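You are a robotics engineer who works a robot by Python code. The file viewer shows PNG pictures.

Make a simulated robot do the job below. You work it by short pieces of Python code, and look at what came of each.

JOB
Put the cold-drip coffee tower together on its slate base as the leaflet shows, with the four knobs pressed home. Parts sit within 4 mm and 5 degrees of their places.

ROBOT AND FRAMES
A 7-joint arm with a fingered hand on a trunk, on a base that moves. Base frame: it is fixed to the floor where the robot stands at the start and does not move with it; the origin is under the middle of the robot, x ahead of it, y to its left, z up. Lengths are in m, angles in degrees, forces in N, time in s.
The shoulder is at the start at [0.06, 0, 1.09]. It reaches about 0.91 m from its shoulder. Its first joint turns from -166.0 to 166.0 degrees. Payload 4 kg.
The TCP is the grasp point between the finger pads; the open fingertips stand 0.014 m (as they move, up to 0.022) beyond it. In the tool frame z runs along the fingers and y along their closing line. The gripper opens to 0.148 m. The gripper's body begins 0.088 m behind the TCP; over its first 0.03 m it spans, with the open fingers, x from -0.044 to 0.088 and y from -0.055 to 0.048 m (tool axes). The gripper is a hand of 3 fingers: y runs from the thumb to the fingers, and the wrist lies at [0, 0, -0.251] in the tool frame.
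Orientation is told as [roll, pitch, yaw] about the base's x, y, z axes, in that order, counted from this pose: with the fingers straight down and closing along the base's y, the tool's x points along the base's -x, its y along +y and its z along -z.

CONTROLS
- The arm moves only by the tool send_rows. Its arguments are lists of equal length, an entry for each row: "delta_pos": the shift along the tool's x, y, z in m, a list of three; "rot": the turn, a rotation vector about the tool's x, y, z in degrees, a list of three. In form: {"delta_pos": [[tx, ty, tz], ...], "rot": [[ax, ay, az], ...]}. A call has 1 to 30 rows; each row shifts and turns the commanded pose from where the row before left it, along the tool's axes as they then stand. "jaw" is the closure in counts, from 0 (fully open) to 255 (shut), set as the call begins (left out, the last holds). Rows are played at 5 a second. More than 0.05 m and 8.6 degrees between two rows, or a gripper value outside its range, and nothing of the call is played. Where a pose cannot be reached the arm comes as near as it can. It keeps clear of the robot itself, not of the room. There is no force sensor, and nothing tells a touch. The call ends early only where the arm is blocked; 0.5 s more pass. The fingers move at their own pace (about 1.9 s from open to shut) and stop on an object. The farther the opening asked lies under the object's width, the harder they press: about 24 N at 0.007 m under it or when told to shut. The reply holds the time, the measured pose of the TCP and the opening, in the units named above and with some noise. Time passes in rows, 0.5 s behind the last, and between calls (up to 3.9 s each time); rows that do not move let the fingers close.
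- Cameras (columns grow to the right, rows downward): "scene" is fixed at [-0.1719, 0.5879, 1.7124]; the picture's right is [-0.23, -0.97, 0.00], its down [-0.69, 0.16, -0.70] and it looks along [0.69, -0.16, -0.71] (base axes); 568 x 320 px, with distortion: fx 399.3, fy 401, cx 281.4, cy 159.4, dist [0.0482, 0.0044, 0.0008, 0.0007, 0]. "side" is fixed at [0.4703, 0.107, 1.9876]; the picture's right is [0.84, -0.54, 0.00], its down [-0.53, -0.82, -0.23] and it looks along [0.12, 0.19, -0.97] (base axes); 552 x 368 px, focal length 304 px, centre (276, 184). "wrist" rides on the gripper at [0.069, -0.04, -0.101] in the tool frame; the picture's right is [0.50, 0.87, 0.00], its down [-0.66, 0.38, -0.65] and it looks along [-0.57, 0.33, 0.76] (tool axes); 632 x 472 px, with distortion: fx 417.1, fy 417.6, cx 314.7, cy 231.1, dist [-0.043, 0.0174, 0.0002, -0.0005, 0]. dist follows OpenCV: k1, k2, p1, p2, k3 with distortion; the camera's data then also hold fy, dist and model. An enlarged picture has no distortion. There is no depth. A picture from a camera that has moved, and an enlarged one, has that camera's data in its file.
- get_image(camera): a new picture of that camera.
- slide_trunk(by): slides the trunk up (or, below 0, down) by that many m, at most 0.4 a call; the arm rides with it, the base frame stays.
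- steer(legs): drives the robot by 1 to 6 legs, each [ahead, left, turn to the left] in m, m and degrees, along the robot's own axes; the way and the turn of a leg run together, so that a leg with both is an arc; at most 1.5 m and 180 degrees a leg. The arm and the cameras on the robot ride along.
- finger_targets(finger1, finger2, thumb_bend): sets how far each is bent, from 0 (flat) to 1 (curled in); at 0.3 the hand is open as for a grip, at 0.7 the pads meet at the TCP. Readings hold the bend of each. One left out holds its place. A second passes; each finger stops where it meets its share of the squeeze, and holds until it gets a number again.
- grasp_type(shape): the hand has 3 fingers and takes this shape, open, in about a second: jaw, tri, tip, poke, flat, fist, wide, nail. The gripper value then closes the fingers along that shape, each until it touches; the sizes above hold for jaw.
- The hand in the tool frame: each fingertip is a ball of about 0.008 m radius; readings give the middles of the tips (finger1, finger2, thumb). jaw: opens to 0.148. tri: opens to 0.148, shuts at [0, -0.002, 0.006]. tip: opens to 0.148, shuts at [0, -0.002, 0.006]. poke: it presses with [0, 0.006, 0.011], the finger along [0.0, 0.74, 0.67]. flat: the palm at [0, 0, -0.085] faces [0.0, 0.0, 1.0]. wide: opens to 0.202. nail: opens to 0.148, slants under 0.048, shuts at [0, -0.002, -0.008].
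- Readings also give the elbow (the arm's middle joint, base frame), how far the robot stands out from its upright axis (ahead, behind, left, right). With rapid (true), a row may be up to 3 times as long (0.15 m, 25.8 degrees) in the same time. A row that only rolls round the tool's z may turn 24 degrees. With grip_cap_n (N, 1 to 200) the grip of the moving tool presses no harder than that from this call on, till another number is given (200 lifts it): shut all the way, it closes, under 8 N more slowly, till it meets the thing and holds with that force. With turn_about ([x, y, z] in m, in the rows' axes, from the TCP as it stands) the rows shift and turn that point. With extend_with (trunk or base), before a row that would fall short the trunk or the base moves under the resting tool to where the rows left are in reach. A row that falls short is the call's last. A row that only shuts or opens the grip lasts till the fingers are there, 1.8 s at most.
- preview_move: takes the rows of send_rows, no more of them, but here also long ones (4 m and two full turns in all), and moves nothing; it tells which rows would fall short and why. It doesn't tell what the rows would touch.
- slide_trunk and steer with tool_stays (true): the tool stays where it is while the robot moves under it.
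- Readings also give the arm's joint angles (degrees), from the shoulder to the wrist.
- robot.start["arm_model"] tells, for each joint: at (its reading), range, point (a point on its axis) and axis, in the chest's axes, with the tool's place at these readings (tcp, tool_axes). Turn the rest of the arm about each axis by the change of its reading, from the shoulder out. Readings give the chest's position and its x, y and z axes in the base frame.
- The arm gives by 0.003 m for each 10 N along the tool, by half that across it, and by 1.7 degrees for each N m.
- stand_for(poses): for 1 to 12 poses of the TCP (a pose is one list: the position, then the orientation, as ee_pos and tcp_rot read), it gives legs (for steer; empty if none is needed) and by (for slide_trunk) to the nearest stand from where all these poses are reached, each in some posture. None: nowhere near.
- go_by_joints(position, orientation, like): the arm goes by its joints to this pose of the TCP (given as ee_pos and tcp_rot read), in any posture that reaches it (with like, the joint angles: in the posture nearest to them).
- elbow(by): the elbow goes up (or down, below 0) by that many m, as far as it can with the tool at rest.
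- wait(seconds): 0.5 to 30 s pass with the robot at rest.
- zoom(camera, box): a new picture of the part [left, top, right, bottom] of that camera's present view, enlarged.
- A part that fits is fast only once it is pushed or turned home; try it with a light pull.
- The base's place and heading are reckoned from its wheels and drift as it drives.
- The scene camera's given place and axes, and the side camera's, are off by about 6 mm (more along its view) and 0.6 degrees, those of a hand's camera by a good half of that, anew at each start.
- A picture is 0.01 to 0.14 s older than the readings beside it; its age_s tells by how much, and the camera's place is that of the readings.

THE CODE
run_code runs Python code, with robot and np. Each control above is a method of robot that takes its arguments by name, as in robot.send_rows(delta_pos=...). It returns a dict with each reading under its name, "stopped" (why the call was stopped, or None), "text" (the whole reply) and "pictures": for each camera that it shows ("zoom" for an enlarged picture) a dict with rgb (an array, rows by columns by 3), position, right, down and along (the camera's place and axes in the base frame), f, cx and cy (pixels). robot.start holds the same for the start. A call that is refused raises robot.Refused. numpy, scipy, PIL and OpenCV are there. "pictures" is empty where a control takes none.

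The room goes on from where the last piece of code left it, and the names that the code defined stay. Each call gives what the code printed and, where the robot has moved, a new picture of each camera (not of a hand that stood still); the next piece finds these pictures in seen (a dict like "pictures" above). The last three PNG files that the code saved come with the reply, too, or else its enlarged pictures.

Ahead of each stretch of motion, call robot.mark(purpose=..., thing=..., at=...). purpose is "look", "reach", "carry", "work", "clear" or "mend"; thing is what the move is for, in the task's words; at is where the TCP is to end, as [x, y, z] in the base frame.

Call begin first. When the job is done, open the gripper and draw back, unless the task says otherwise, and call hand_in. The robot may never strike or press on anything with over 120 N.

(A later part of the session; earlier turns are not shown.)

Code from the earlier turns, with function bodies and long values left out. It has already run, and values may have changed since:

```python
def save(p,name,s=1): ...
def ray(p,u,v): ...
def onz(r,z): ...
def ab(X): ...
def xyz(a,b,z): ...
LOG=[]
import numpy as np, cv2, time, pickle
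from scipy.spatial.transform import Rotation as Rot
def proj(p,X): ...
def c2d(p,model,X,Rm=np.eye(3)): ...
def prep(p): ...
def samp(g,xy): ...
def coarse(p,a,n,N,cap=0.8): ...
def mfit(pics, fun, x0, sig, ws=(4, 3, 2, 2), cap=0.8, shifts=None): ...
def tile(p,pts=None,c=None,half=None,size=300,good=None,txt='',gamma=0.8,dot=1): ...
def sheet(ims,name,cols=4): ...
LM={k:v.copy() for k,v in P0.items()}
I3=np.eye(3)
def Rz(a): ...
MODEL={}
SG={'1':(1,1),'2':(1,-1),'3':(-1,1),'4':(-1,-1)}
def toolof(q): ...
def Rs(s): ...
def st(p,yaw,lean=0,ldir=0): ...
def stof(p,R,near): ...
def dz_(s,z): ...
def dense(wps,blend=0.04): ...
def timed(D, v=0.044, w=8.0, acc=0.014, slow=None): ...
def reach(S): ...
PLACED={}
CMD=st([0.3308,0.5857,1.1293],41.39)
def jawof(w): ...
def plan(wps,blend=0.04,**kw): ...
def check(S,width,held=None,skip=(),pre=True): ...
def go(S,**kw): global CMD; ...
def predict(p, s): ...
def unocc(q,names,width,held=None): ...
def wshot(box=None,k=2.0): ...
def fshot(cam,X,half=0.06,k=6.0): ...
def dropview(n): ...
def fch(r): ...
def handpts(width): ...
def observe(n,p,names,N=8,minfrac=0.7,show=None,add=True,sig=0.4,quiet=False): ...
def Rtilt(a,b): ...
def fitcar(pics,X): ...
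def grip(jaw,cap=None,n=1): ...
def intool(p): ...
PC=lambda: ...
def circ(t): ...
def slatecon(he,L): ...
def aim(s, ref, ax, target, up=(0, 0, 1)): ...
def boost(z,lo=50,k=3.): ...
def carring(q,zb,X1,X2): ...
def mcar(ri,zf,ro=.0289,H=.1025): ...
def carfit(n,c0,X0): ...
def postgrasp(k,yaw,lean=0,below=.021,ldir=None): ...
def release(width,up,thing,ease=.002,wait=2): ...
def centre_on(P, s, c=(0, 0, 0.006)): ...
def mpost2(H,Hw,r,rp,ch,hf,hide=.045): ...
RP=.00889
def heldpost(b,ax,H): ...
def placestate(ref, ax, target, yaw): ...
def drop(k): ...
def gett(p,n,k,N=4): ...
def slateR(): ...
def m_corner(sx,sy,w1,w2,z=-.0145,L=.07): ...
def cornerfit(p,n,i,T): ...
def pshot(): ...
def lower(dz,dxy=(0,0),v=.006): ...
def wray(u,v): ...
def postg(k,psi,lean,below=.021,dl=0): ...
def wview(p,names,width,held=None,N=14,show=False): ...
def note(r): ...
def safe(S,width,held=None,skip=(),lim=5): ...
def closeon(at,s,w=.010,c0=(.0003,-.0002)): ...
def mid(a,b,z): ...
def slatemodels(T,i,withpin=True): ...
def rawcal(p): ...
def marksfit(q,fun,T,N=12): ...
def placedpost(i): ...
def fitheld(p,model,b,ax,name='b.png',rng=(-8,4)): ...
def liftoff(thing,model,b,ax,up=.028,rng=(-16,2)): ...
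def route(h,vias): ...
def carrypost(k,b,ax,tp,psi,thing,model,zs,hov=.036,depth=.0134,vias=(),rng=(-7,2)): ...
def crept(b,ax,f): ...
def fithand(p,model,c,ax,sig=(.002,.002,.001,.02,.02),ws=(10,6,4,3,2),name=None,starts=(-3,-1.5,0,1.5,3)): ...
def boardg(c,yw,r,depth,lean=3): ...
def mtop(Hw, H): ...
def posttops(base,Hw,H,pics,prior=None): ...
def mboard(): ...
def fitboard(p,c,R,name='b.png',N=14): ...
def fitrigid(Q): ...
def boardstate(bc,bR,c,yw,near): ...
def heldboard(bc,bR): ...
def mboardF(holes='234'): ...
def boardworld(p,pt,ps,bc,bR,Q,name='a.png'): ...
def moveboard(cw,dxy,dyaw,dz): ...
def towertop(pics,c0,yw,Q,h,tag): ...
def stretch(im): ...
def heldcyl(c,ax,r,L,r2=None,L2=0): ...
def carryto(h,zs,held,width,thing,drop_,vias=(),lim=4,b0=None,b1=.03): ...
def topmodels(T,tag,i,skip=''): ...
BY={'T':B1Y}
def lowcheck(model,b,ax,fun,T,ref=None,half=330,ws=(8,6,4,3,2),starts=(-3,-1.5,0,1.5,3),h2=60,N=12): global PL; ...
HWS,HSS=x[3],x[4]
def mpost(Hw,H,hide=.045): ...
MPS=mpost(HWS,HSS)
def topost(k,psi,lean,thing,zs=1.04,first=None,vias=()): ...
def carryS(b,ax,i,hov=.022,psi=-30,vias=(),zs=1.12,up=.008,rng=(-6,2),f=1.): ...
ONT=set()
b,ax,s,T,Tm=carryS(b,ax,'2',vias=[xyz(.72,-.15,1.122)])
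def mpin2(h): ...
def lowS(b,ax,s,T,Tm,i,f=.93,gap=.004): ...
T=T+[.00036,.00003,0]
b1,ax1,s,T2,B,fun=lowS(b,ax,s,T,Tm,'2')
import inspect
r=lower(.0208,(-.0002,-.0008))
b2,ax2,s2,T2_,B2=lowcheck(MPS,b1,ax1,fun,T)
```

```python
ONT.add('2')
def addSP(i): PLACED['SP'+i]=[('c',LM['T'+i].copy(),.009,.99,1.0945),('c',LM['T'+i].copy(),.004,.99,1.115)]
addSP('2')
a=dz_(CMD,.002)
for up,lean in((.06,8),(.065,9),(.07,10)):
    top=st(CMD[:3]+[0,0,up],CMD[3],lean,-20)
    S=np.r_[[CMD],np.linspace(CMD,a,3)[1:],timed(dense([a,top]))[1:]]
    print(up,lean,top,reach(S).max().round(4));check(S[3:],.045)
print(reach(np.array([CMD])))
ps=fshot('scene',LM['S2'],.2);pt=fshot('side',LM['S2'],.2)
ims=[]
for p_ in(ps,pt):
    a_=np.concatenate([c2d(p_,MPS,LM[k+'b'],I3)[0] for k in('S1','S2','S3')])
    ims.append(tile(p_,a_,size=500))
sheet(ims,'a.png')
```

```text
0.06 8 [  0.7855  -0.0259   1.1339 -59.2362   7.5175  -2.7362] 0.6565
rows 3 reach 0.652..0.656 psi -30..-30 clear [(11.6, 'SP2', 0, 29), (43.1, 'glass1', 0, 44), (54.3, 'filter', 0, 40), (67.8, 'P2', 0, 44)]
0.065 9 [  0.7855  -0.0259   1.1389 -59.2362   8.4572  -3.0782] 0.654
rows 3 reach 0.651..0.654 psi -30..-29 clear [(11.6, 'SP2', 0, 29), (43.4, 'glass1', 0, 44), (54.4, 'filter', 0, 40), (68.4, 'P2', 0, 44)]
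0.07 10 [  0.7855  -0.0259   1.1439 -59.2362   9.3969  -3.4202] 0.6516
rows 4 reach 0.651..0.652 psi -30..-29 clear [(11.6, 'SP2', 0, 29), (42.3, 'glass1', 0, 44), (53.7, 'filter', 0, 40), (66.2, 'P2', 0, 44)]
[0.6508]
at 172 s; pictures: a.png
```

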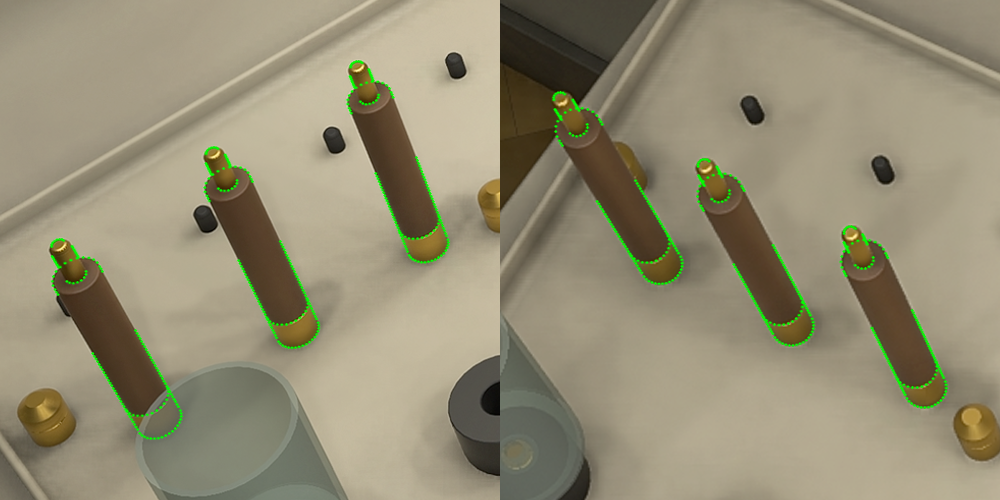

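```python
top=st(CMD[:3]+[0,0,.068],CMD[3],9.5,-20);a=dz_(CMD,.002)
S=np.r_[[CMD],np.linspace(CMD,a,3)[1:],timed(dense([a,top]))[1:]]
robot.mark(purpose='clear',thing='short post',at=top[:3].tolist())
r=go(S,jaw=jawof(.045),grip_cap_n=200)
p=wshot();q=rawcal(p)
a_=np.concatenate([c2d(q,*m)[0] for m in topmodels(LM['T2'],'T','2',skip='c2')]+[c2d(q,MPS,LM['T2']-[0,0,.0145],I3)[0]])
sheet([tile(q,a_,size=600,gamma=.6)],'a.png')
```

```text
t 174.3 read-cmd [-1.5 -2.8  1.3] [-0.3 -0.2  0.2] w 0.0451 q [61, 56, -37, 32, 33, 88, -69]
at 174 s; pictures: scene, wrist, side, a.png
```

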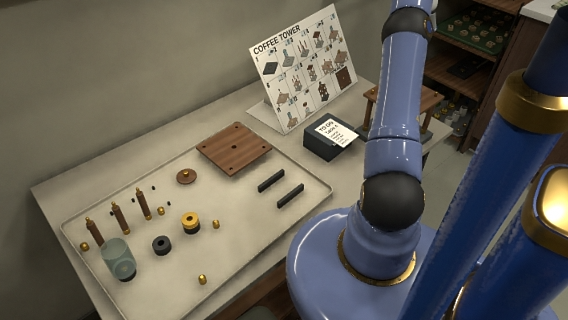

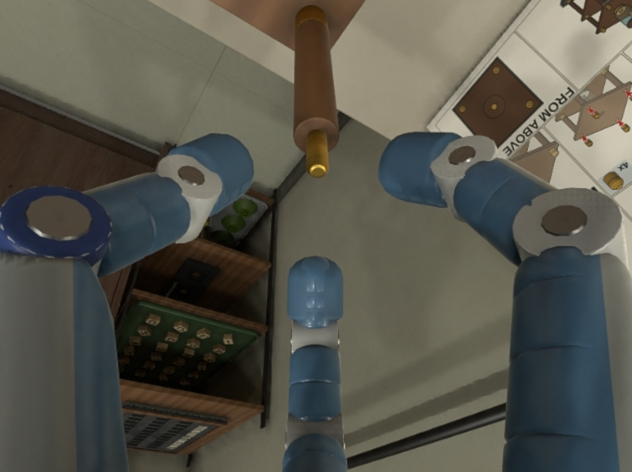

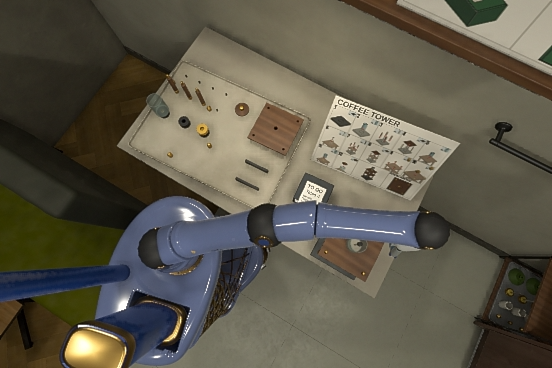

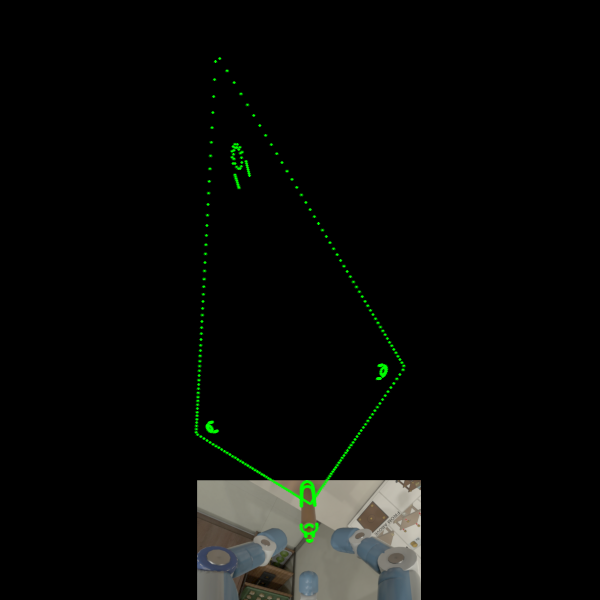

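```python
b,ax,at,s=topost('S3',-30,0,'short post',vias=[xyz(.66,.12,1.12)])
```

```text
rows 27 reach 0.653 clear [(11.8, 'S3'), (18.9, 'SP2'), (34.9, 'S2')]
t 180.1 read-cmd [ 0.4 -0.7  2.3] [-0.3 -0.1 -0.2] w 0.0451 q [-21, 58, -11, 64, 11, 58, -66]
w35 ['S3b', 'k3'] of 12 max px 0.2 true-cmd [2.2 0.5 3.1] [-0.15 -0.23 -0.13]
in hand [ 1.21  0.48 90.92] axis [ 0.0041  0.0001 -1.    ] fit 0.9 0.31
at tips [1.5605 0.4826 5.    ] map [1.6388 0.4403 5.    ]
at 180 s; pictures: scene, wrist, side, a.png
```

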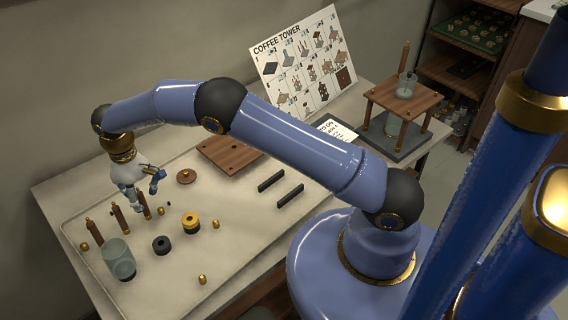

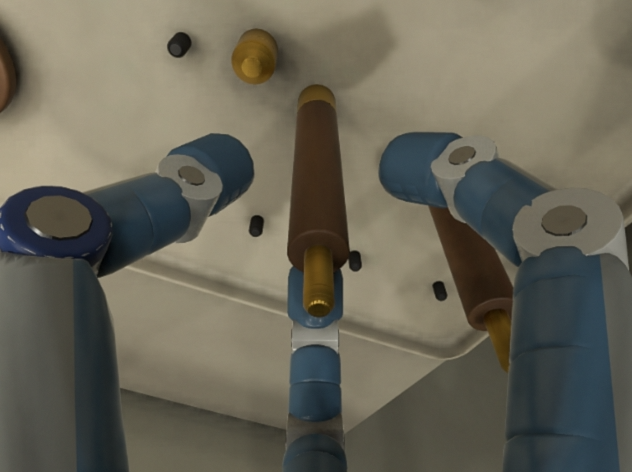

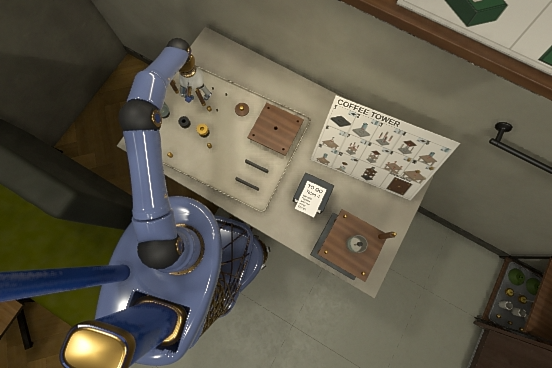

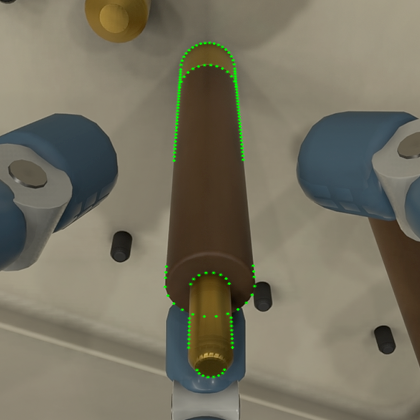

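```python
pt=fshot('side',LM['Tc']+[0,0,.05],.14);ps=fshot('scene',LM['Tc']+[0,0,.05],.14)
base=LM['T2'].copy();base[2]=.990
x,sd,fr,rms=mfit([pt,ps],lambda x:[(MPS,base+x[:3],Rtilt(*x[3:]))],[0,0,0,0,0],(.001,.001,.002,.02,.02),(6,4,3,2))
print(x*1e3,sd*1e3,fr,rms)
sheet([tile(p_,c2d(p_,MPS,base+x[:3],Rtilt(*x[3:]))[0],size=420) for p_ in(pt,ps)],'c.png')
closeon(at,s)
b,ax=liftoff('short post',MPS,b-np.r_[at[:2],0],ax,up=.025,rng=(-9,2))
```

```text
[ 1.0498 -0.5001  0.8524  2.4393 -1.0499] [0.219  0.1433 0.2477 2.7609 1.8554] 0.8133802816901409 0.36886674184987844
t 181.2 read-cmd [ 0.4 -2.6  3. ] [-0.3 -0.2 -0.1] w 0.0143 q [-21, 57, -11, 64, 11, 58, -66]
[[0.0133, 0.0064, 0.005], [-0.0131, 0.0067, 0.0063], [0.0007, -0.0143, 0.0052]]
t 182.6 read-cmd [ 1.4 -2.   0.7] [-0.3 -0.1 -0.2] w 0.0148 q [-21, 55, -11, 64, 11, 61, -66]
[[0.0133, 0.0064, 0.005], [-0.0111, 0.007, 0.0053], [-0.0004, -0.013, 0.0048]]
in hand [-0.89  1.08 90.27] axis [ 0.0315 -0.0091 -0.9995] fit 0.58 0.45
at 183 s; pictures: scene, wrist, side, c.png, b.png
```

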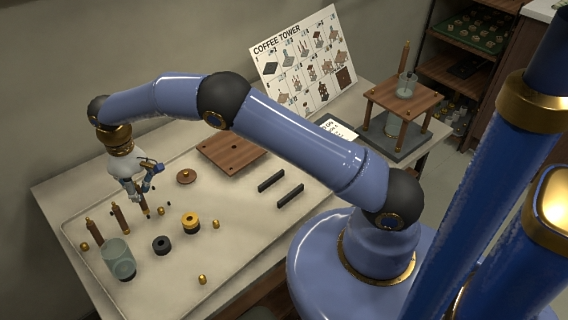

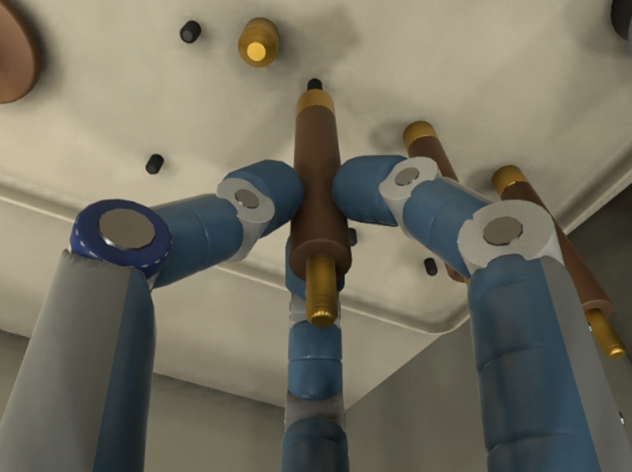

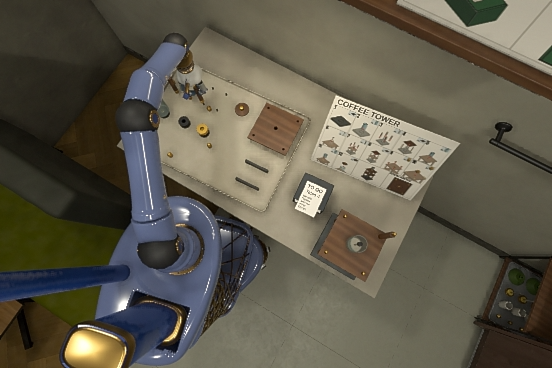

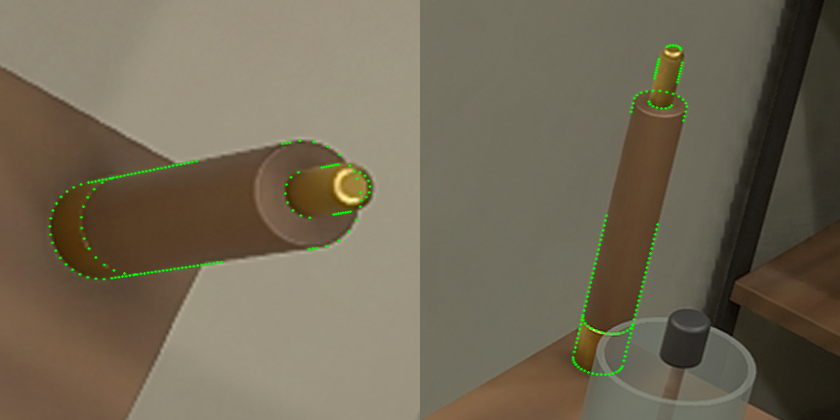

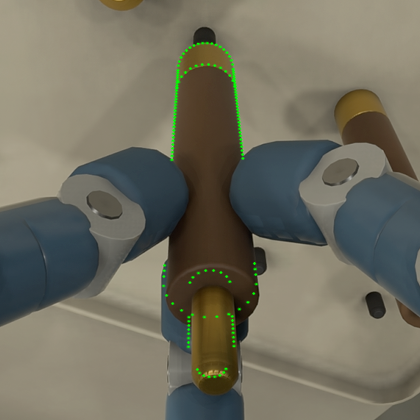

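```python
drop('S3')
p=wshot()
def fitheld2(p,model,b,ax,name='b.png',dzs=(-5,-3,-1,1),rng=(-6,6)):
    q=intool(p);prep(p);q['_g']=p['_g'];at=b+ax*((.005-b[2])/ax[2]);L=np.linalg.norm(at-b);C=[]
    for dl in dzs:
      for da in np.radians(np.arange(-3,3.1,.75)):
        for db in np.radians(np.arange(rng[0],rng[1]+.1,.75)):
            a2=ax+da*np.array([.5,.866,0])+db*np.array([-.866,.5,0]);a2/=np.linalg.norm(a2);b2=at-a2*(L+dl*1e-3)
            e1=np.cross([0,1,0],a2);e1/=np.linalg.norm(e1);a,nn,_=c2d(q,model,b2,np.array([e1,np.cross(a2,e1),a2]).T)
            G=np.linalg.norm(samp(q['_g'],a+nn*2.5)-samp(q['_g'],a-nn*2.5),axis=1);C.append((np.minimum(G,1.2).mean(),b2,a2))
    C.sort(key=lambda t:-t[0]);best=None
    import io,contextlib
    for sc,b2,a2 in C[:6]:
        with contextlib.redirect_stdout(io.StringIO()): b3,a3=fithand(p,model,b2,a2,sig=(.002,.002,.0015,.02,.02),ws=(8,6,4,3,2),starts=(-1.5,0,1.5))
        e1=np.cross([0,1,0],a3);e1/=np.linalg.norm(e1);a,nn,_=c2d(q,model,b3,np.array([e1,np.cross(a3,e1),a3]).T)
        G=np.linalg.norm(samp(q['_g'],a+nn*1.2)-samp(q['_g'],a-nn*1.2),axis=1);s_=np.minimum(G,1.).mean()
        if best is None or s_>best[0]:best=(s_,b3,a3)
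    return fithand(p,model,best[1],best[2],sig=(.002,.002,.0015,.02,.02),ws=(4,3,2),name=name,starts=(0,))
b,ax=fitheld2(p,MPS,np.array([0,0,.0909]),np.array([0,0,-1.]))
```

```text
in hand [-0.19  0.54 88.36] axis [ 0.0112  0.0097 -0.9999] fit 0.88 0.31
at 183 s; pictures: b.png
```

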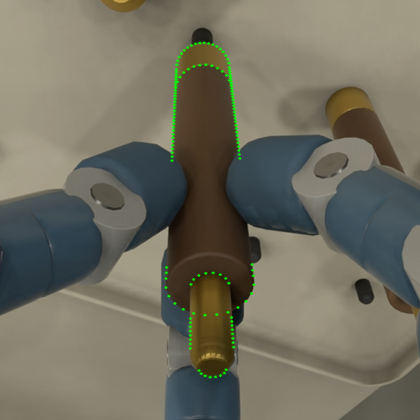

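```python
def liftoff(thing,model,b,ax,up=.028,rng=(-6,6)):
    robot.mark(purpose='carry',thing=thing,at=dz_(CMD,up)[:3].tolist())
    r=go(plan([dz_(CMD,up)],v=.012,acc=.005));print(r['fingertips'])
    p=wshot();return fitheld2(p,model,b,ax,rng=rng)
for i in '1234':print(i,LM['T'+i],ab(LM['T'+i]))
b,ax,s,T,Tm=carryS(b,ax,'1',rng=(-3,3))
```

```text
1 [0.725  0.0906 1.0048] [ 0.6858 -0.252   1.0048]
2 [ 0.7864 -0.0266  1.0048] [ 0.6866 -0.3843  1.0048]
3 [0.6091 0.0298 1.0048] [ 0.5549 -0.2529  1.0048]
4 [ 0.6701 -0.0871  1.0048] [ 0.5555 -0.3847  1.0048]
rows 22 reach 0.605 clear [(16.8, 'P1'), (22.7, 'k3'), (29.0, 'tray')]
t 187.7 read-cmd [-0.5 -3.1  0.7] [-0.  -0.1  0. ] w 0.0145 q [41, 40, -40, 68, 25, 80, -75]
in hand [ 0.64  1.24 88.24] axis [-0.0023  0.0016 -1.    ] fit 0.92 0.35
marks 0.18 0.3 shift [-0.24 -0.49  0.86] sd [0.15 0.09 0.22]
pin direct - marks [-1.69  0.22  0.  ] 0.61 bottom-pin [ 3.02 -0.53 20.58] axis [ 0.18 -0.85]
at 188 s; pictures: scene, wrist, side, a.png
```

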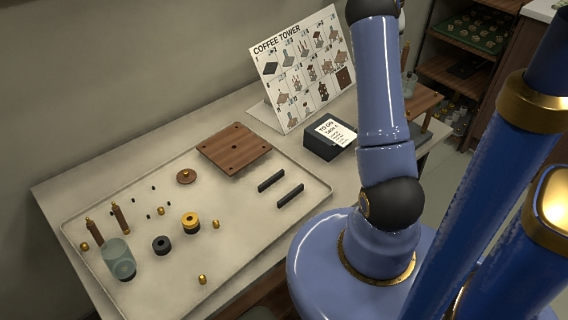

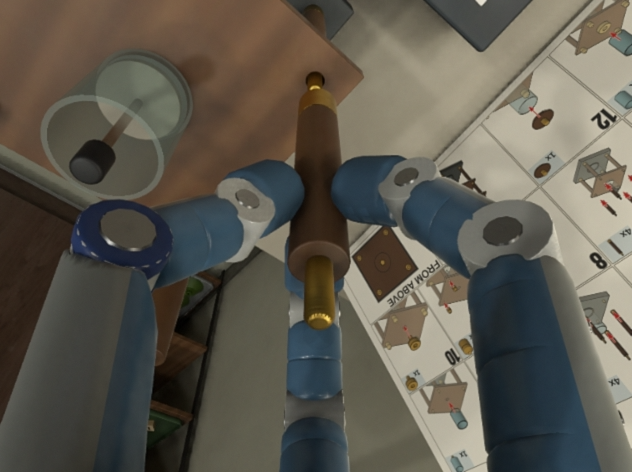

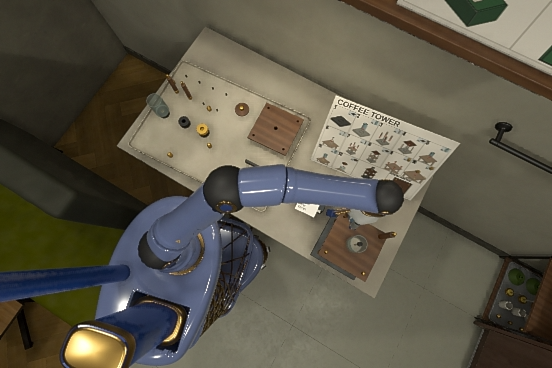

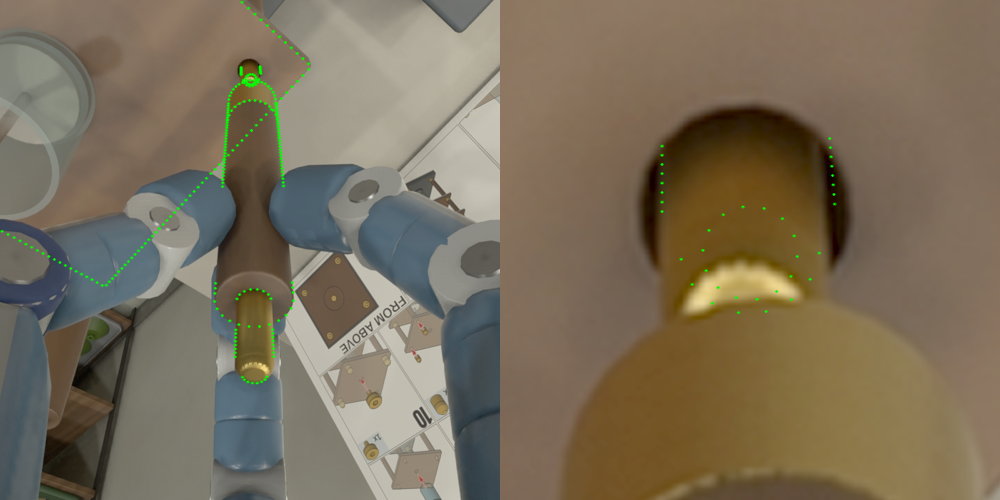

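```python
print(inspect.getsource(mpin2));print(MODEL['T1']);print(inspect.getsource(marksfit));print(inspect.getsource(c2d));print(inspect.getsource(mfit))
p=wshot();q=rawcal(p)
print(Tm)
hole=[('ring',.0049,-.0148,'back',24)]
sheet([tile(q,np.r_[c2d(q,MODEL['T1'],Tm,I3)[0],c2d(q,[('ring',.0049,-.0148,'all',30)],Tm,I3)[0]],c=proj(q,Tm),half=45,size=600,gamma=.6)],'a.png')
```

```text
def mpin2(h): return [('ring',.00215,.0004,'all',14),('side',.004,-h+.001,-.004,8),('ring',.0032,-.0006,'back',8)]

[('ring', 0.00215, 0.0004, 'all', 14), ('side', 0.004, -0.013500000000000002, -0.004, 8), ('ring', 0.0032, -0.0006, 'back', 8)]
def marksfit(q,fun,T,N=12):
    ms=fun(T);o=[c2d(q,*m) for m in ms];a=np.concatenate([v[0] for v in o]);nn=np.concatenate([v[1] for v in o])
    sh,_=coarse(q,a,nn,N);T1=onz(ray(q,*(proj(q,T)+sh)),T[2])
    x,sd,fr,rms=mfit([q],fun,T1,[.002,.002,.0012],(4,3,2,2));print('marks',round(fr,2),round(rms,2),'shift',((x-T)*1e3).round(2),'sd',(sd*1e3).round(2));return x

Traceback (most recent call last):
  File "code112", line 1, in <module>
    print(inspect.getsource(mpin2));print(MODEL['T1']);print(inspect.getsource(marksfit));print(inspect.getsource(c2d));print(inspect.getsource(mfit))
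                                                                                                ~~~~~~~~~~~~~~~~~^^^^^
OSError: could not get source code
at 188 s; pictures: none, as the robot has not moved
```

```python
p=wshot();q=rawcal(p)
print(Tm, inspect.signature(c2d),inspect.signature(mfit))
sheet([tile(q,np.r_[c2d(q,MODEL['T1'],Tm,I3)[0],c2d(q,[('ring',.0049,-.0148,'all',30)],Tm,I3)[0]],c=proj(q,Tm),half=45,size=600,gamma=.6)],'a.png')
```

```text
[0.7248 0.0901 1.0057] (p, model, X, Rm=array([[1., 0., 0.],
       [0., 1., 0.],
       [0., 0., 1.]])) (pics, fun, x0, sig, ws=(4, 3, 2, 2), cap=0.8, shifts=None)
at 188 s; pictures: a.png
```

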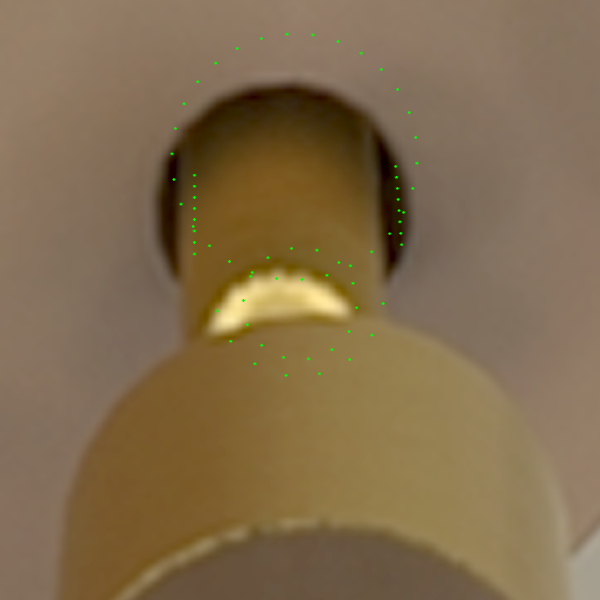

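```python
HP=.0129
def visible(q,pts,model,B,Rp): pass
def ring_arc(r,z,a0,a1,n,q,X):
    # arc of a ring, angles counted from the direction toward the camera
    v=q['position']-X;t0=np.arctan2(v[1],v[0]);A=t0+np.radians(np.linspace(a0,a1,n+1))
    P=np.c_[r*np.cos(A),r*np.sin(A),np.full(n+1,z)]
    return [('line',tuple(P[j]),tuple(P[j+1]),1) for j in range(n)]
try:
    m=ring_arc(.0049,-HP,-115,115,24,q,Tm)+ring_arc(.0032,-.0006,-70,70,8,q,Tm)+[('side',.004,-HP+.001,-.004,8)]
    T0=onz(ray(q,*(proj(q,Tm)+np.array([-17,21])/6.67)),1.0045)
    x,sd,fr,rms=mfit([q],lambda X:[(m,X,I3)],T0,[.002,.002,.0008],(4,3,2,2));print(x,sd*1e3,fr,rms,(x-Tm)*1e3)
    a_=np.r_[c2d(q,m,x,I3)[0]]
    w=.0846;k_=[(w,w,0),(-w,w,0),(-w,-w,0),(w,-w,0)]
    cb=x-(LM['T1']-LM['Tc']);cb[2]=x[2]-HP
    e_=c2d(q,[('line',k_[j],k_[(j+1)%4],120) for j in range(4)],cb,Rz(BY['T']))[0]
    sheet([tile(q,a_,c=proj(q,Tm),half=45,size=600,gamma=.6),tile(q,e_,c=proj(q,Tm),half=160,size=600,gamma=.6)],'a.png')
except Exception as e:
    import traceback;traceback.print_exc()
```

```text
[0.7261 0.089  1.0045] [0.2784 0.1265 0.7816] 0.7916666666666666 0.36090454420347684 [ 1.2765 -1.1378 -1.1226]
at 188 s; pictures: a.png
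```

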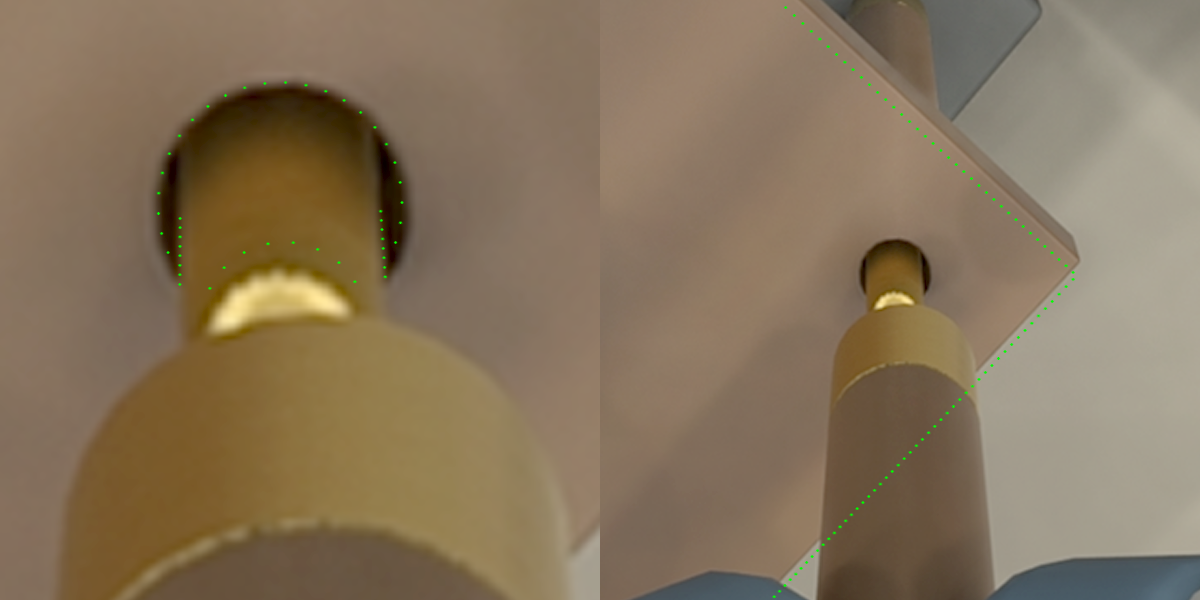

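```python
print(T0,x)
T=.65*T0+.35*x
b1,ax1,s,T2,B,fun=lowS(b,ax,s,T,Tm,'1',f=1.)
```

```text
[0.7257 0.0891 1.0045] [0.7261 0.089  1.0045]
rows 4 reach 0.586 clear [(58.3, 'glass1'), (65.2, 'filter'), (76.6, 'P1')]
t 188.8 read-cmd [-0.2 -3.1  1.9] [-0.  -0.3  0.4] w 0.0146 q [40, 40, -39, 71, 25, 76, -76]
in hand [ 0.21  0.21 88.62] axis [-0.0009  0.0178 -0.9998] fit 0.87 0.37
marks 0.17 0.34 shift [-0.42  1.07  0.94] sd [0.17 0.09 0.27]
part-target [-0.12 -0.23  3.04] axis [0.86 0.28]
crept [-0.55 -0.97 -0.39]
at 189 s; pictures: scene, wrist, side, a.png
```

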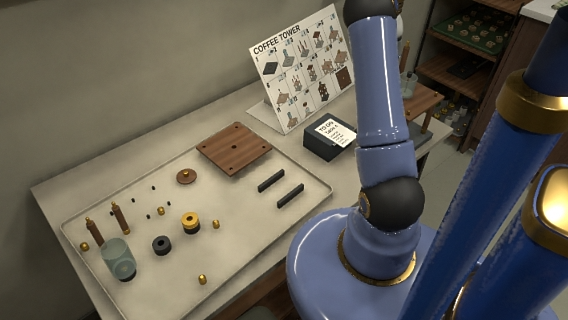

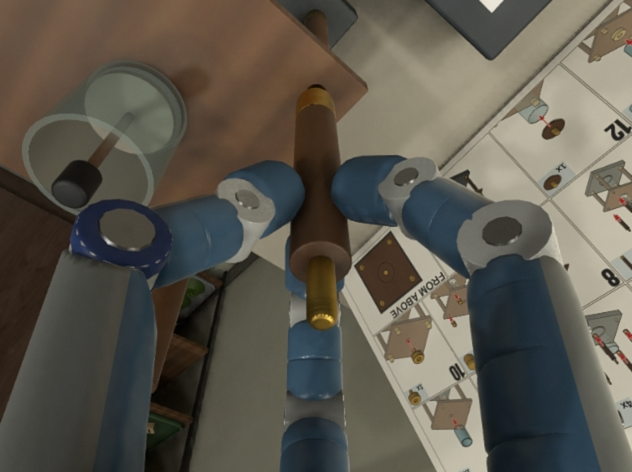

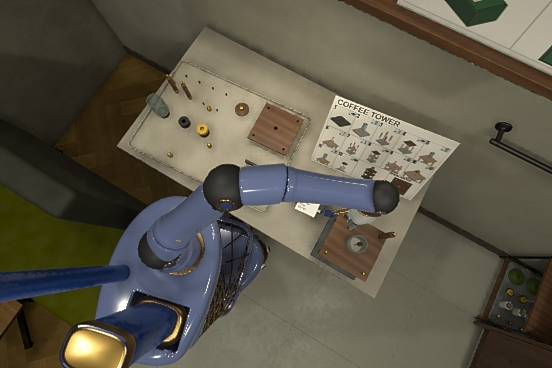

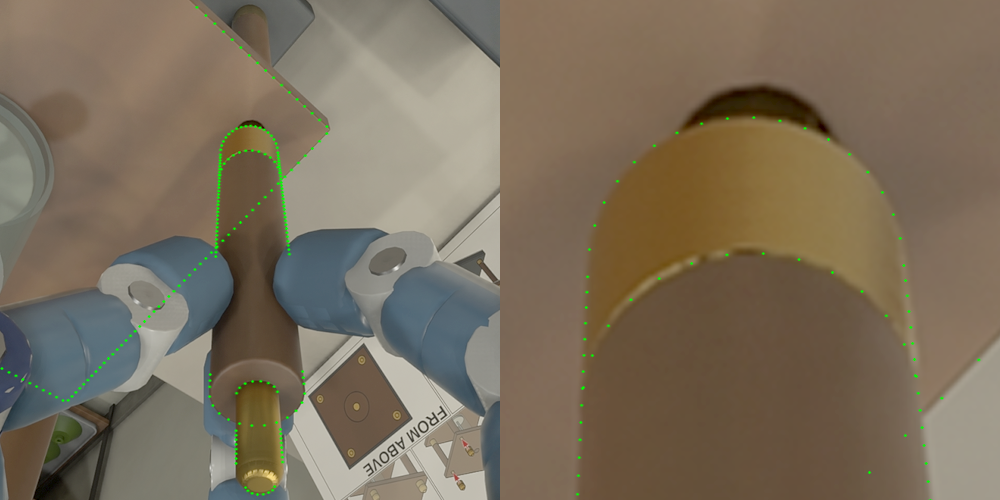

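```python
def holecheck(T2,B,hp=HP,r=.0049,span=48):
    q=rawcal(PL);m=ring_arc(r,-hp,-span,span,14,q,T2)
    sh,_=coarse(q,*c2d(q,m,T2,I3)[:2],8);T0=onz(ray(q,*(proj(q,T2)+sh)),T2[2])
    x,sd,fr,rms=mfit([q],lambda X:[(m,X,I3)],T0,[.002,.002,.00001],(4,3,2,2));print('part-hole',((B-x)*1e3).round(2),(sd*1e3).round(2),round(fr,2),round(rms,2))
    sheet([tile(q,c2d(q,m,x,I3)[0],c=proj(q,x),half=60,size=500,gamma=.6)],'b.png');return x
xh=holecheck(T2,B)
print(T2,B,rawcal(PL)['right'])
```

```text
part-hole [-0.58 -0.5   3.04] [0.13 0.2  0.01] 1.0 0.14
[0.7254 0.0901 1.0055] [0.7253 0.0899 1.0085] [0.3673 0.9301 0.0032]
at 189 s; pictures: b.png
```

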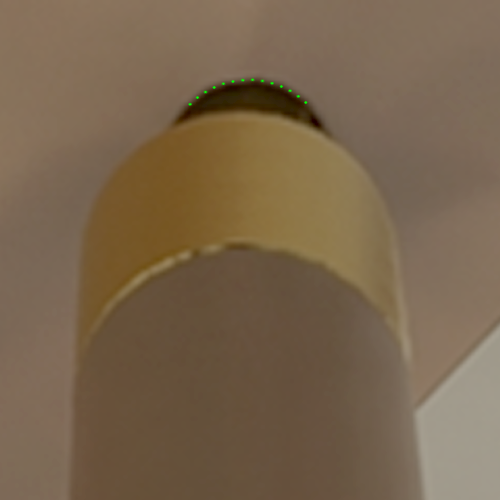

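```python
r=lower(.0182,(.0004,.0005))
b2,ax2,s2,T2_,B2=lowcheck(MPS,b1,ax1,fun,T)
print(((b2-b1)*1e3).round(2),B2)
```

```text
t 190.1 read-cmd [-1.  -3.2  5.6] [-0.1  0.4  0.1] w 0.0162 q [40, 40, -39, 73, 26, 73, -76]
in hand [-0.77  3.13 92.02] axis [ 0.0066 -0.0065 -1.    ] fit 0.29 0.61
marks 0.11 0.5 shift [-1.13 -1.88  0.86] sd [0.37 0.31 0.42]
part-target [  4.62   4.01 -12.06] axis [-1.34  0.08]
[-0.98  2.92  3.4 ] [0.7293 0.0912 0.9933]
at 190 s; pictures: scene, wrist, side, a.png
```

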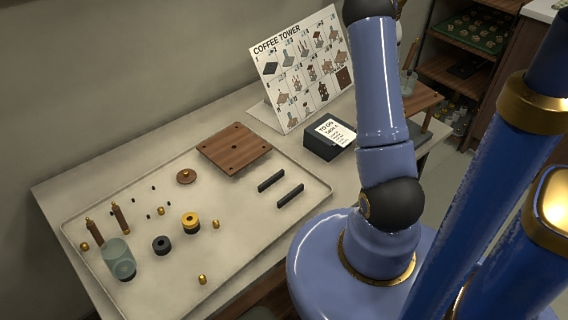

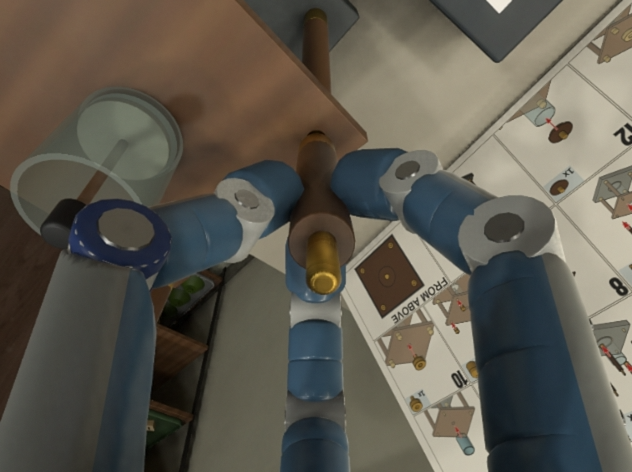

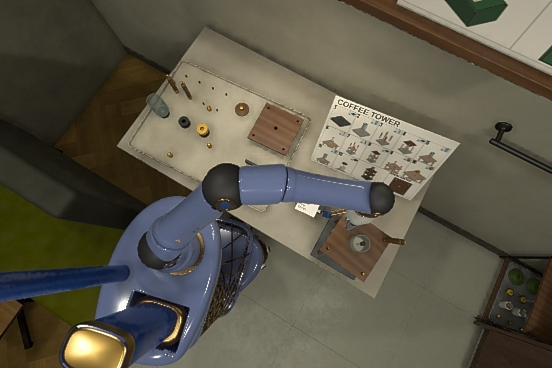

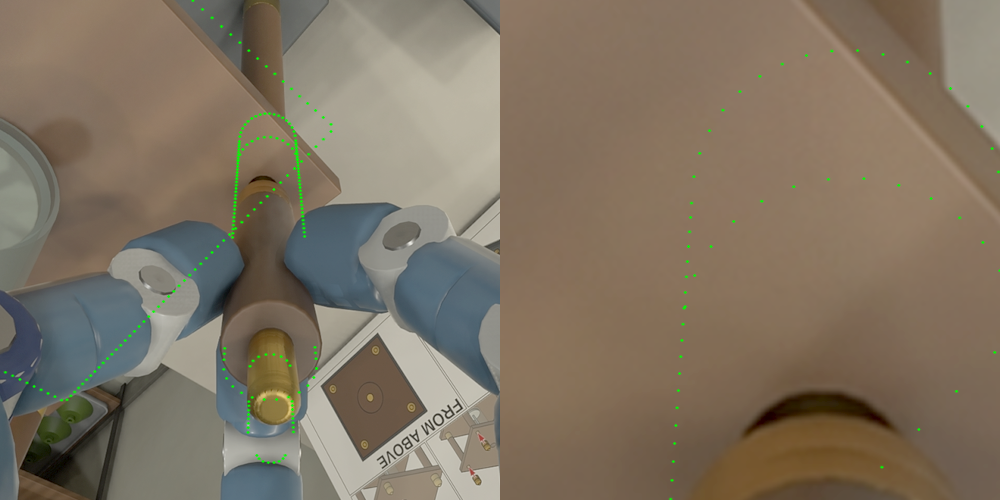

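```python
p=wshot();pt=fshot('side',LM['Tc']+[0,0,-.02],.17);ps=fshot('scene',LM['Tc']+[0,0,-.02],.2)
w=.0846;k_=[(w,w,0),(-w,w,0),(-w,-w,0),(w,-w,0)];mB=[('line',k_[j],k_[(j+1)%4],40) for j in range(4)]
ims=[]
for p_ in(pt,ps):
    a_=np.r_[c2d(p_,mB,LM['Tc'],Rz(BY['T']))[0],c2d(p_,MPS,base,I3)[0]]
    ims.append(tile(p_,a_,c=proj(p_,LM['Tc']+[0,0,-.02]),half=p_['rgb'].shape[0]*.5,size=700,gamma=.7))
sheet(ims,'a.png')
print(LOG[-1])
save(p['rgb'],'b.png') if False else None
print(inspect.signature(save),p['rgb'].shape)
```

```text
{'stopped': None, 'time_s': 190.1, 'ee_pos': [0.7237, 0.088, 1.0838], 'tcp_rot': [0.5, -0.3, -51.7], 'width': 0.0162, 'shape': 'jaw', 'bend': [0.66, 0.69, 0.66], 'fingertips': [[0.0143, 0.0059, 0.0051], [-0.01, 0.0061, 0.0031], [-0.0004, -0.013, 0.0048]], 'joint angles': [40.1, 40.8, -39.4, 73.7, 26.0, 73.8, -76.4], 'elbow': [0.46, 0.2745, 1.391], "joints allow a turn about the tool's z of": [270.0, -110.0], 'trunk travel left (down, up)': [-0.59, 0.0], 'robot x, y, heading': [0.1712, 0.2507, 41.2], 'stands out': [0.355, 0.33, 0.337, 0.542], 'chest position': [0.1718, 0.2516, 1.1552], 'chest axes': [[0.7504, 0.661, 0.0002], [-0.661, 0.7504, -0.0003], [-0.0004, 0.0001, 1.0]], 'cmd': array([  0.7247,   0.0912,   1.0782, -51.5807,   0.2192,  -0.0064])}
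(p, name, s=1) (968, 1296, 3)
at 190 s; pictures: a.png
```

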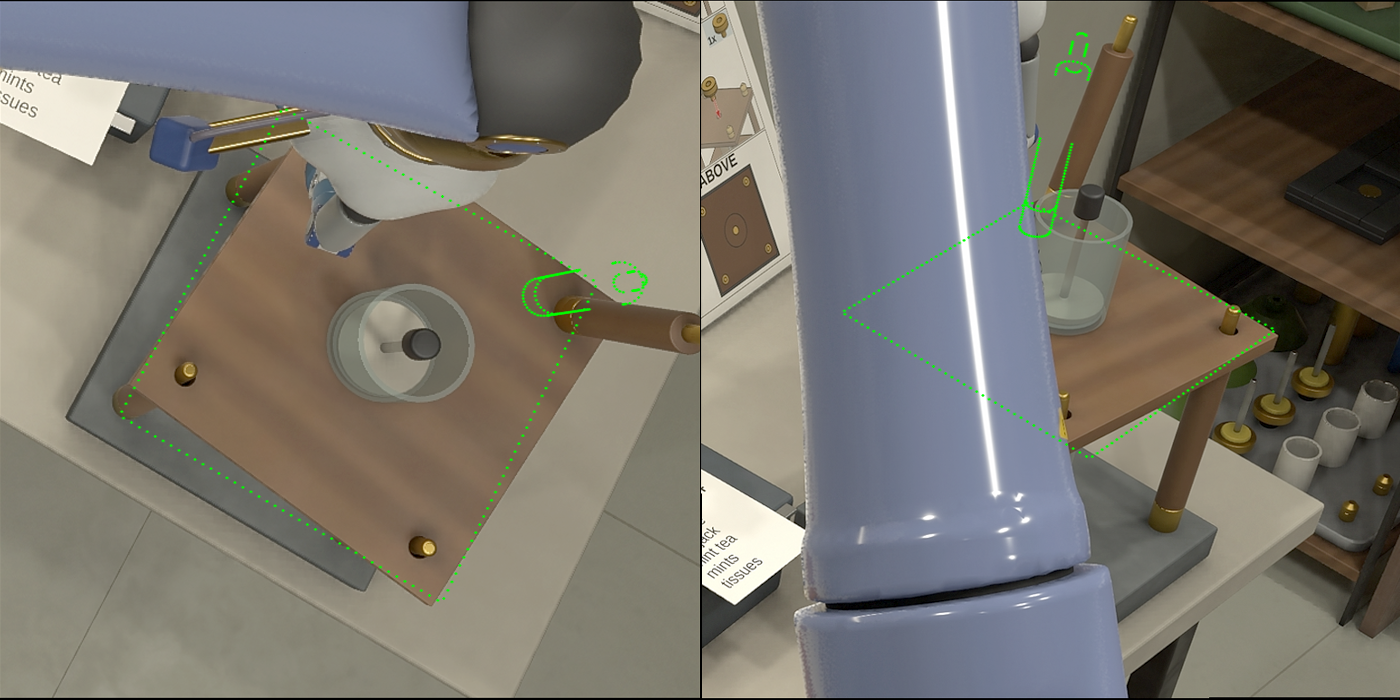

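```python
q=rawcal(p);s=stof(*toolof(q),CMD[3])
# pins 3, 4 by triangulation of hand-picked pixels, then a board fit
def tpx(p_,xy,off,size=700):
    h=p_['rgb'].shape[0]*.5;c=proj(p_,LM['Tc']+[0,0,-.02]);return c+(np.array(xy)-[off+size/2,size/2])*2*h/size
for nm,xy in(('c3',(131,387)),('c4',(432,605)),('c2',(622,308))):
    X=onz(ray(pt,*tpx(pt,xy,0)),.991);print(nm,X)
C=[onz(ray(pt,*tpx(pt,xy,0)),.991) for xy in((131,387),(432,605))]
d=C[1]-C[0];yw=np.arctan2(d[1],d[0])+np.pi/2;cc=(C[0]+C[1])/2+Rz(yw)@[.0846,0,0];print(np.degrees(yw),cc,np.linalg.norm(d))
x,sd,fr,rms=mfit([pt,ps],lambda x:[(mB,x[:3],Rot.from_rotvec(x[3:]).as_matrix()@Rz(yw))],[*cc,0,0,0],[.002,.002,.001,.005,.005,.02],(6,4,3,2,1.5));print(x[:3],np.degrees(x[3:]),fr,rms)
RB=Rot.from_rotvec(x[3:]).as_matrix()@Rz(yw);print('yaw',np.degrees(yw+x[5]),'was',np.degrees(BY['T']))
for i in '1234':
    h0=LM['Tc']+Rz(BY['T'])@(np.r_[SG[i],0]*.0657);h1=x[:3]+RB@(np.r_[SG[i],0]*.0657);print(i,((h1-h0)*1e3).round(1),np.linalg.norm(h1-h0).round(4), 'hole-pin0',((h0-LM['T'+i])*1e3).round(1))
bh,axh=fitheld2(p,MPS,np.array([-.012,.007,.082]),np.array([.15,-.09,-.98])/np.linalg.norm([.15,-.09,-.98]),dzs=(-6,-4,-2,0,2,4),rng=(-8,8))
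print('bottom',s[:3]+Rs(s)@bh,'axis',np.degrees(Rs(s)@axh),'hole1',x[:3]+RB@(np.r_[SG['1'],0]*.0657))
sheet([tile(p_,c2d(p_,mB,x[:3],RB)[0],size=500,gamma=.7) for p_ in(pt,ps)],'a.png')
z=robot.zoom(camera='wrist',box=[215,0,415,200])
```

```text
c3 [0.5968 0.0447 0.991 ]
c4 [ 0.6582 -0.1117  0.991 ]
c2 [ 0.8152 -0.0513  0.991 ]
21.44491655694711 [ 0.7062 -0.0025  0.991 ] 0.168062795756736
[ 0.7053 -0.0024  0.9912] [-0.0819 -0.0189 -0.7247] 0.41875 0.29725866497929593
yaw 20.720227235757417 was 27.46006112041588
1 [16.6 -6.9  1.1] 0.018 hole-pin0 [  1.9  -1.5 -14.8]
2 [  2.5 -13.2   1.3] 0.0135 hole-pin0 [  1.2  -0.8 -14.8]
3 [10.3  7.2  1.1] 0.0126 hole-pin0 [  1.2  -1.2 -14.8]
4 [-3.8  0.9  1.3] 0.0041 hole-pin0 [  0.9  -0.9 -14.8]
in hand [-17.38  11.58  83.54] axis [ 0.2172 -0.1378 -0.9663] fit 0.45 0.51
bottom [0.7461 0.0834 1.002 ] axis [-14.699    4.8784  55.1629] hole1 [0.7435 0.0823 0.9911]
at 190 s; pictures: b.png, a.png
```

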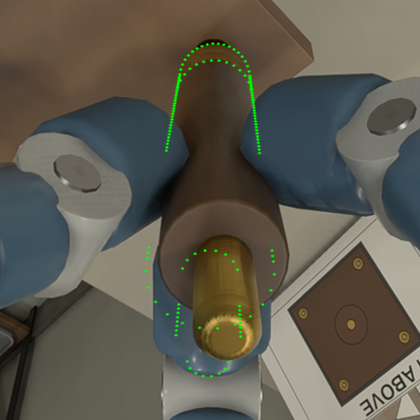

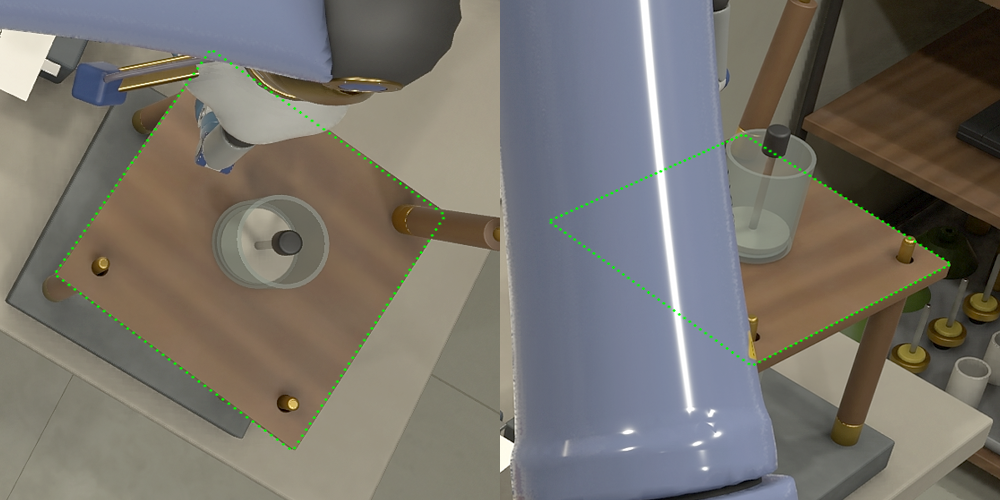

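```python
print(MPS,RP,HWS)
qi=intool(p);prep(p);qi['_g']=p['_g']
# hand-picked points in the 632x472 wrist picture: top face centre, pin tip centre
W=seen['wrist'];print(p['f'],p['cx'],p['cy'],p['rgb'].shape)
from PIL import Image
im=Image.fromarray(p['rgb']).crop((500,200,800,650)).resize((800,1200),Image.LANCZOS)
im=Image.fromarray((255*(np.array(im)/255.)**.65).astype(np.uint8));im.save('a.png')
```

```text
[('ring', 0.00889, 0, 'front', 18), ('ring', 0.00889, 0.0174, 'front', 14), ('side', 0.00889, 0.001, np.float64(0.059440876486034105), 30), ('side', 0.00889, np.float64(0.0984408764860341), np.float64(0.1034408764860341), 3), ('ring', 0.00889, np.float64(0.1039408764860341), 'back', 12), ('side', 0.0039, np.float64(0.1124408764860341), np.float64(0.12065363626905548), 8), ('ring', 0.0024, np.float64(0.12465363626905548), 'back', 8), ('ring', 0.0039, np.float64(0.1044408764860341), 'front', 8)] 0.00889 0.1044408764860341
834.2 644.6789389659831 474.6452081793545 (968, 1296, 3)
at 190 s; pictures: a.png
```

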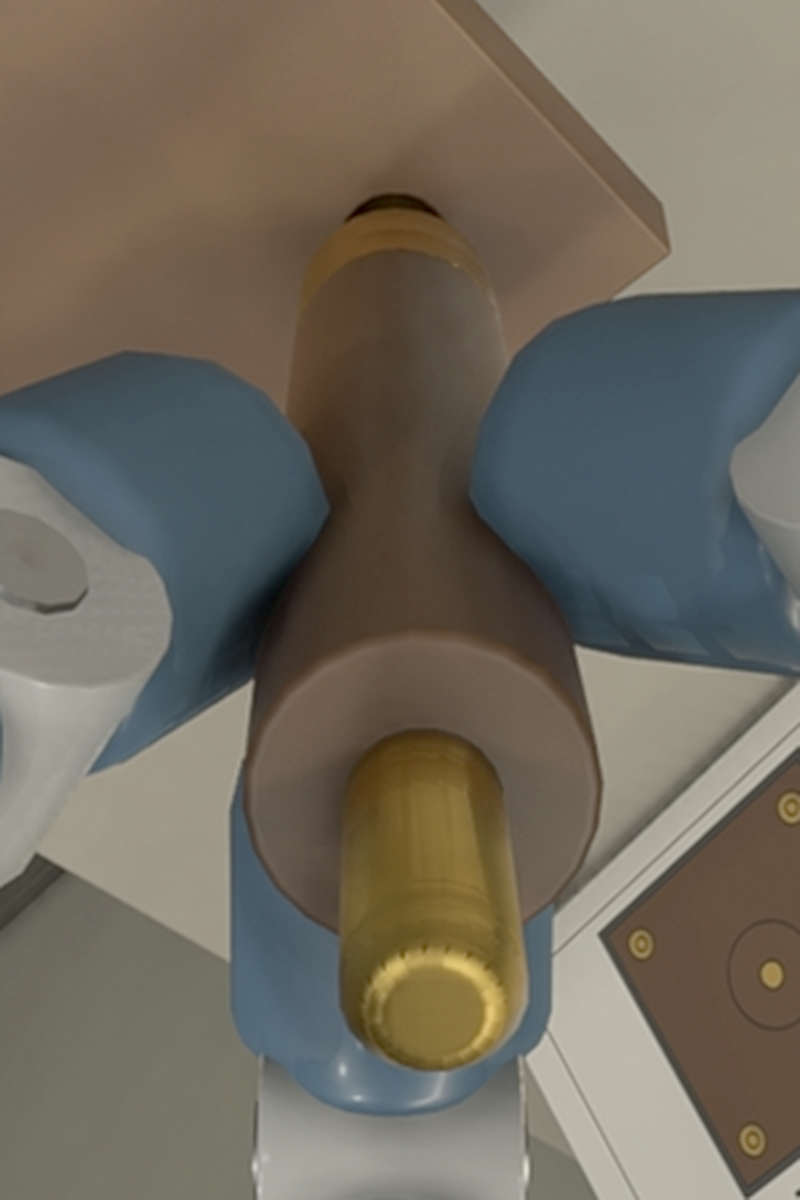

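```python
from scipy.optimize import least_squares
cp=lambda x,y:np.array([500+x/2.6667,200+y/2.6667])
HS=.12465
def res(x):
    B=x[:3];a=np.array([x[3],x[4],-np.sqrt(1-x[3]**2-x[4]**2)])
    top=B+a*HWS;tip=B+a*HS;v=qi['position']-B;u=v-a*(v@a);u/=np.linalg.norm(u);t=np.cross(a,u)
    r=[proj(qi,top)-cp(424,788),proj(qi,tip)-cp(433,1012),proj(qi,B+u*RP)-cp(398,208),proj(qi,B+u*RP+a*.0174)-cp(398,249),[np.linalg.norm(proj(qi,top+t*RP)-proj(qi,top-t*RP))-352/2.6667]]
    return np.concatenate(r)
o=least_squares(res,[*bh,*axh[:2]],x_scale=[.001]*3+[.01]*2);print(o.x,o.fun.round(1))
bh=o.x[:3];axh=np.array([o.x[3],o.x[4],-np.sqrt(1-o.x[3]**2-o.x[4]**2)])
MT=MPS+[('ring',RP,HWS-.0003,'front',20),('side',RP,.092,.103,5)]
bh,axh=fithand(p,MT,bh,axh,sig=(.001,.001,.001,.01,.01),ws=(4,3,2),name='b.png',starts=(0,))
Bw=s[:3]+Rs(s)@bh;aw=Rs(s)@axh;print('bottom',Bw,'axis',aw,np.degrees(np.arccos(aw[2])),'at tips',bh+axh*((.005-bh[2])/axh[2]))
# hole 1 by the board's corner as seen by the wrist camera
cor=onz(ray(q,*cp(668,250)),.9925);print('corner',cor,'->hole',cor-RB@(np.r_[SG['1'],0]*(.0846-.0657)))
print('hole near rim',onz(ray(q,*cp(396,194)),.9925))
```

```text
[-0.0177  0.012   0.0842  0.2445 -0.135 ] [-0.1  2.8  0.1 -2.  -0.3 -0.3  0.4 -0.4  0.7]
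in hand [-17.19  11.18  82.26] axis [ 0.2489 -0.1329 -0.9594] fit 0.66 0.48
bottom [0.7457 0.0833 1.0033] axis [-0.2722  0.113   0.9556] 17.143367767817285 at tips [0.0029 0.0005 0.005 ]
corner [0.7555 0.1075 0.9925] ->hole [0.7445 0.0831 0.9925]
hole near rim [0.7404 0.0854 0.9925]
at 190 s; pictures: b.png
```

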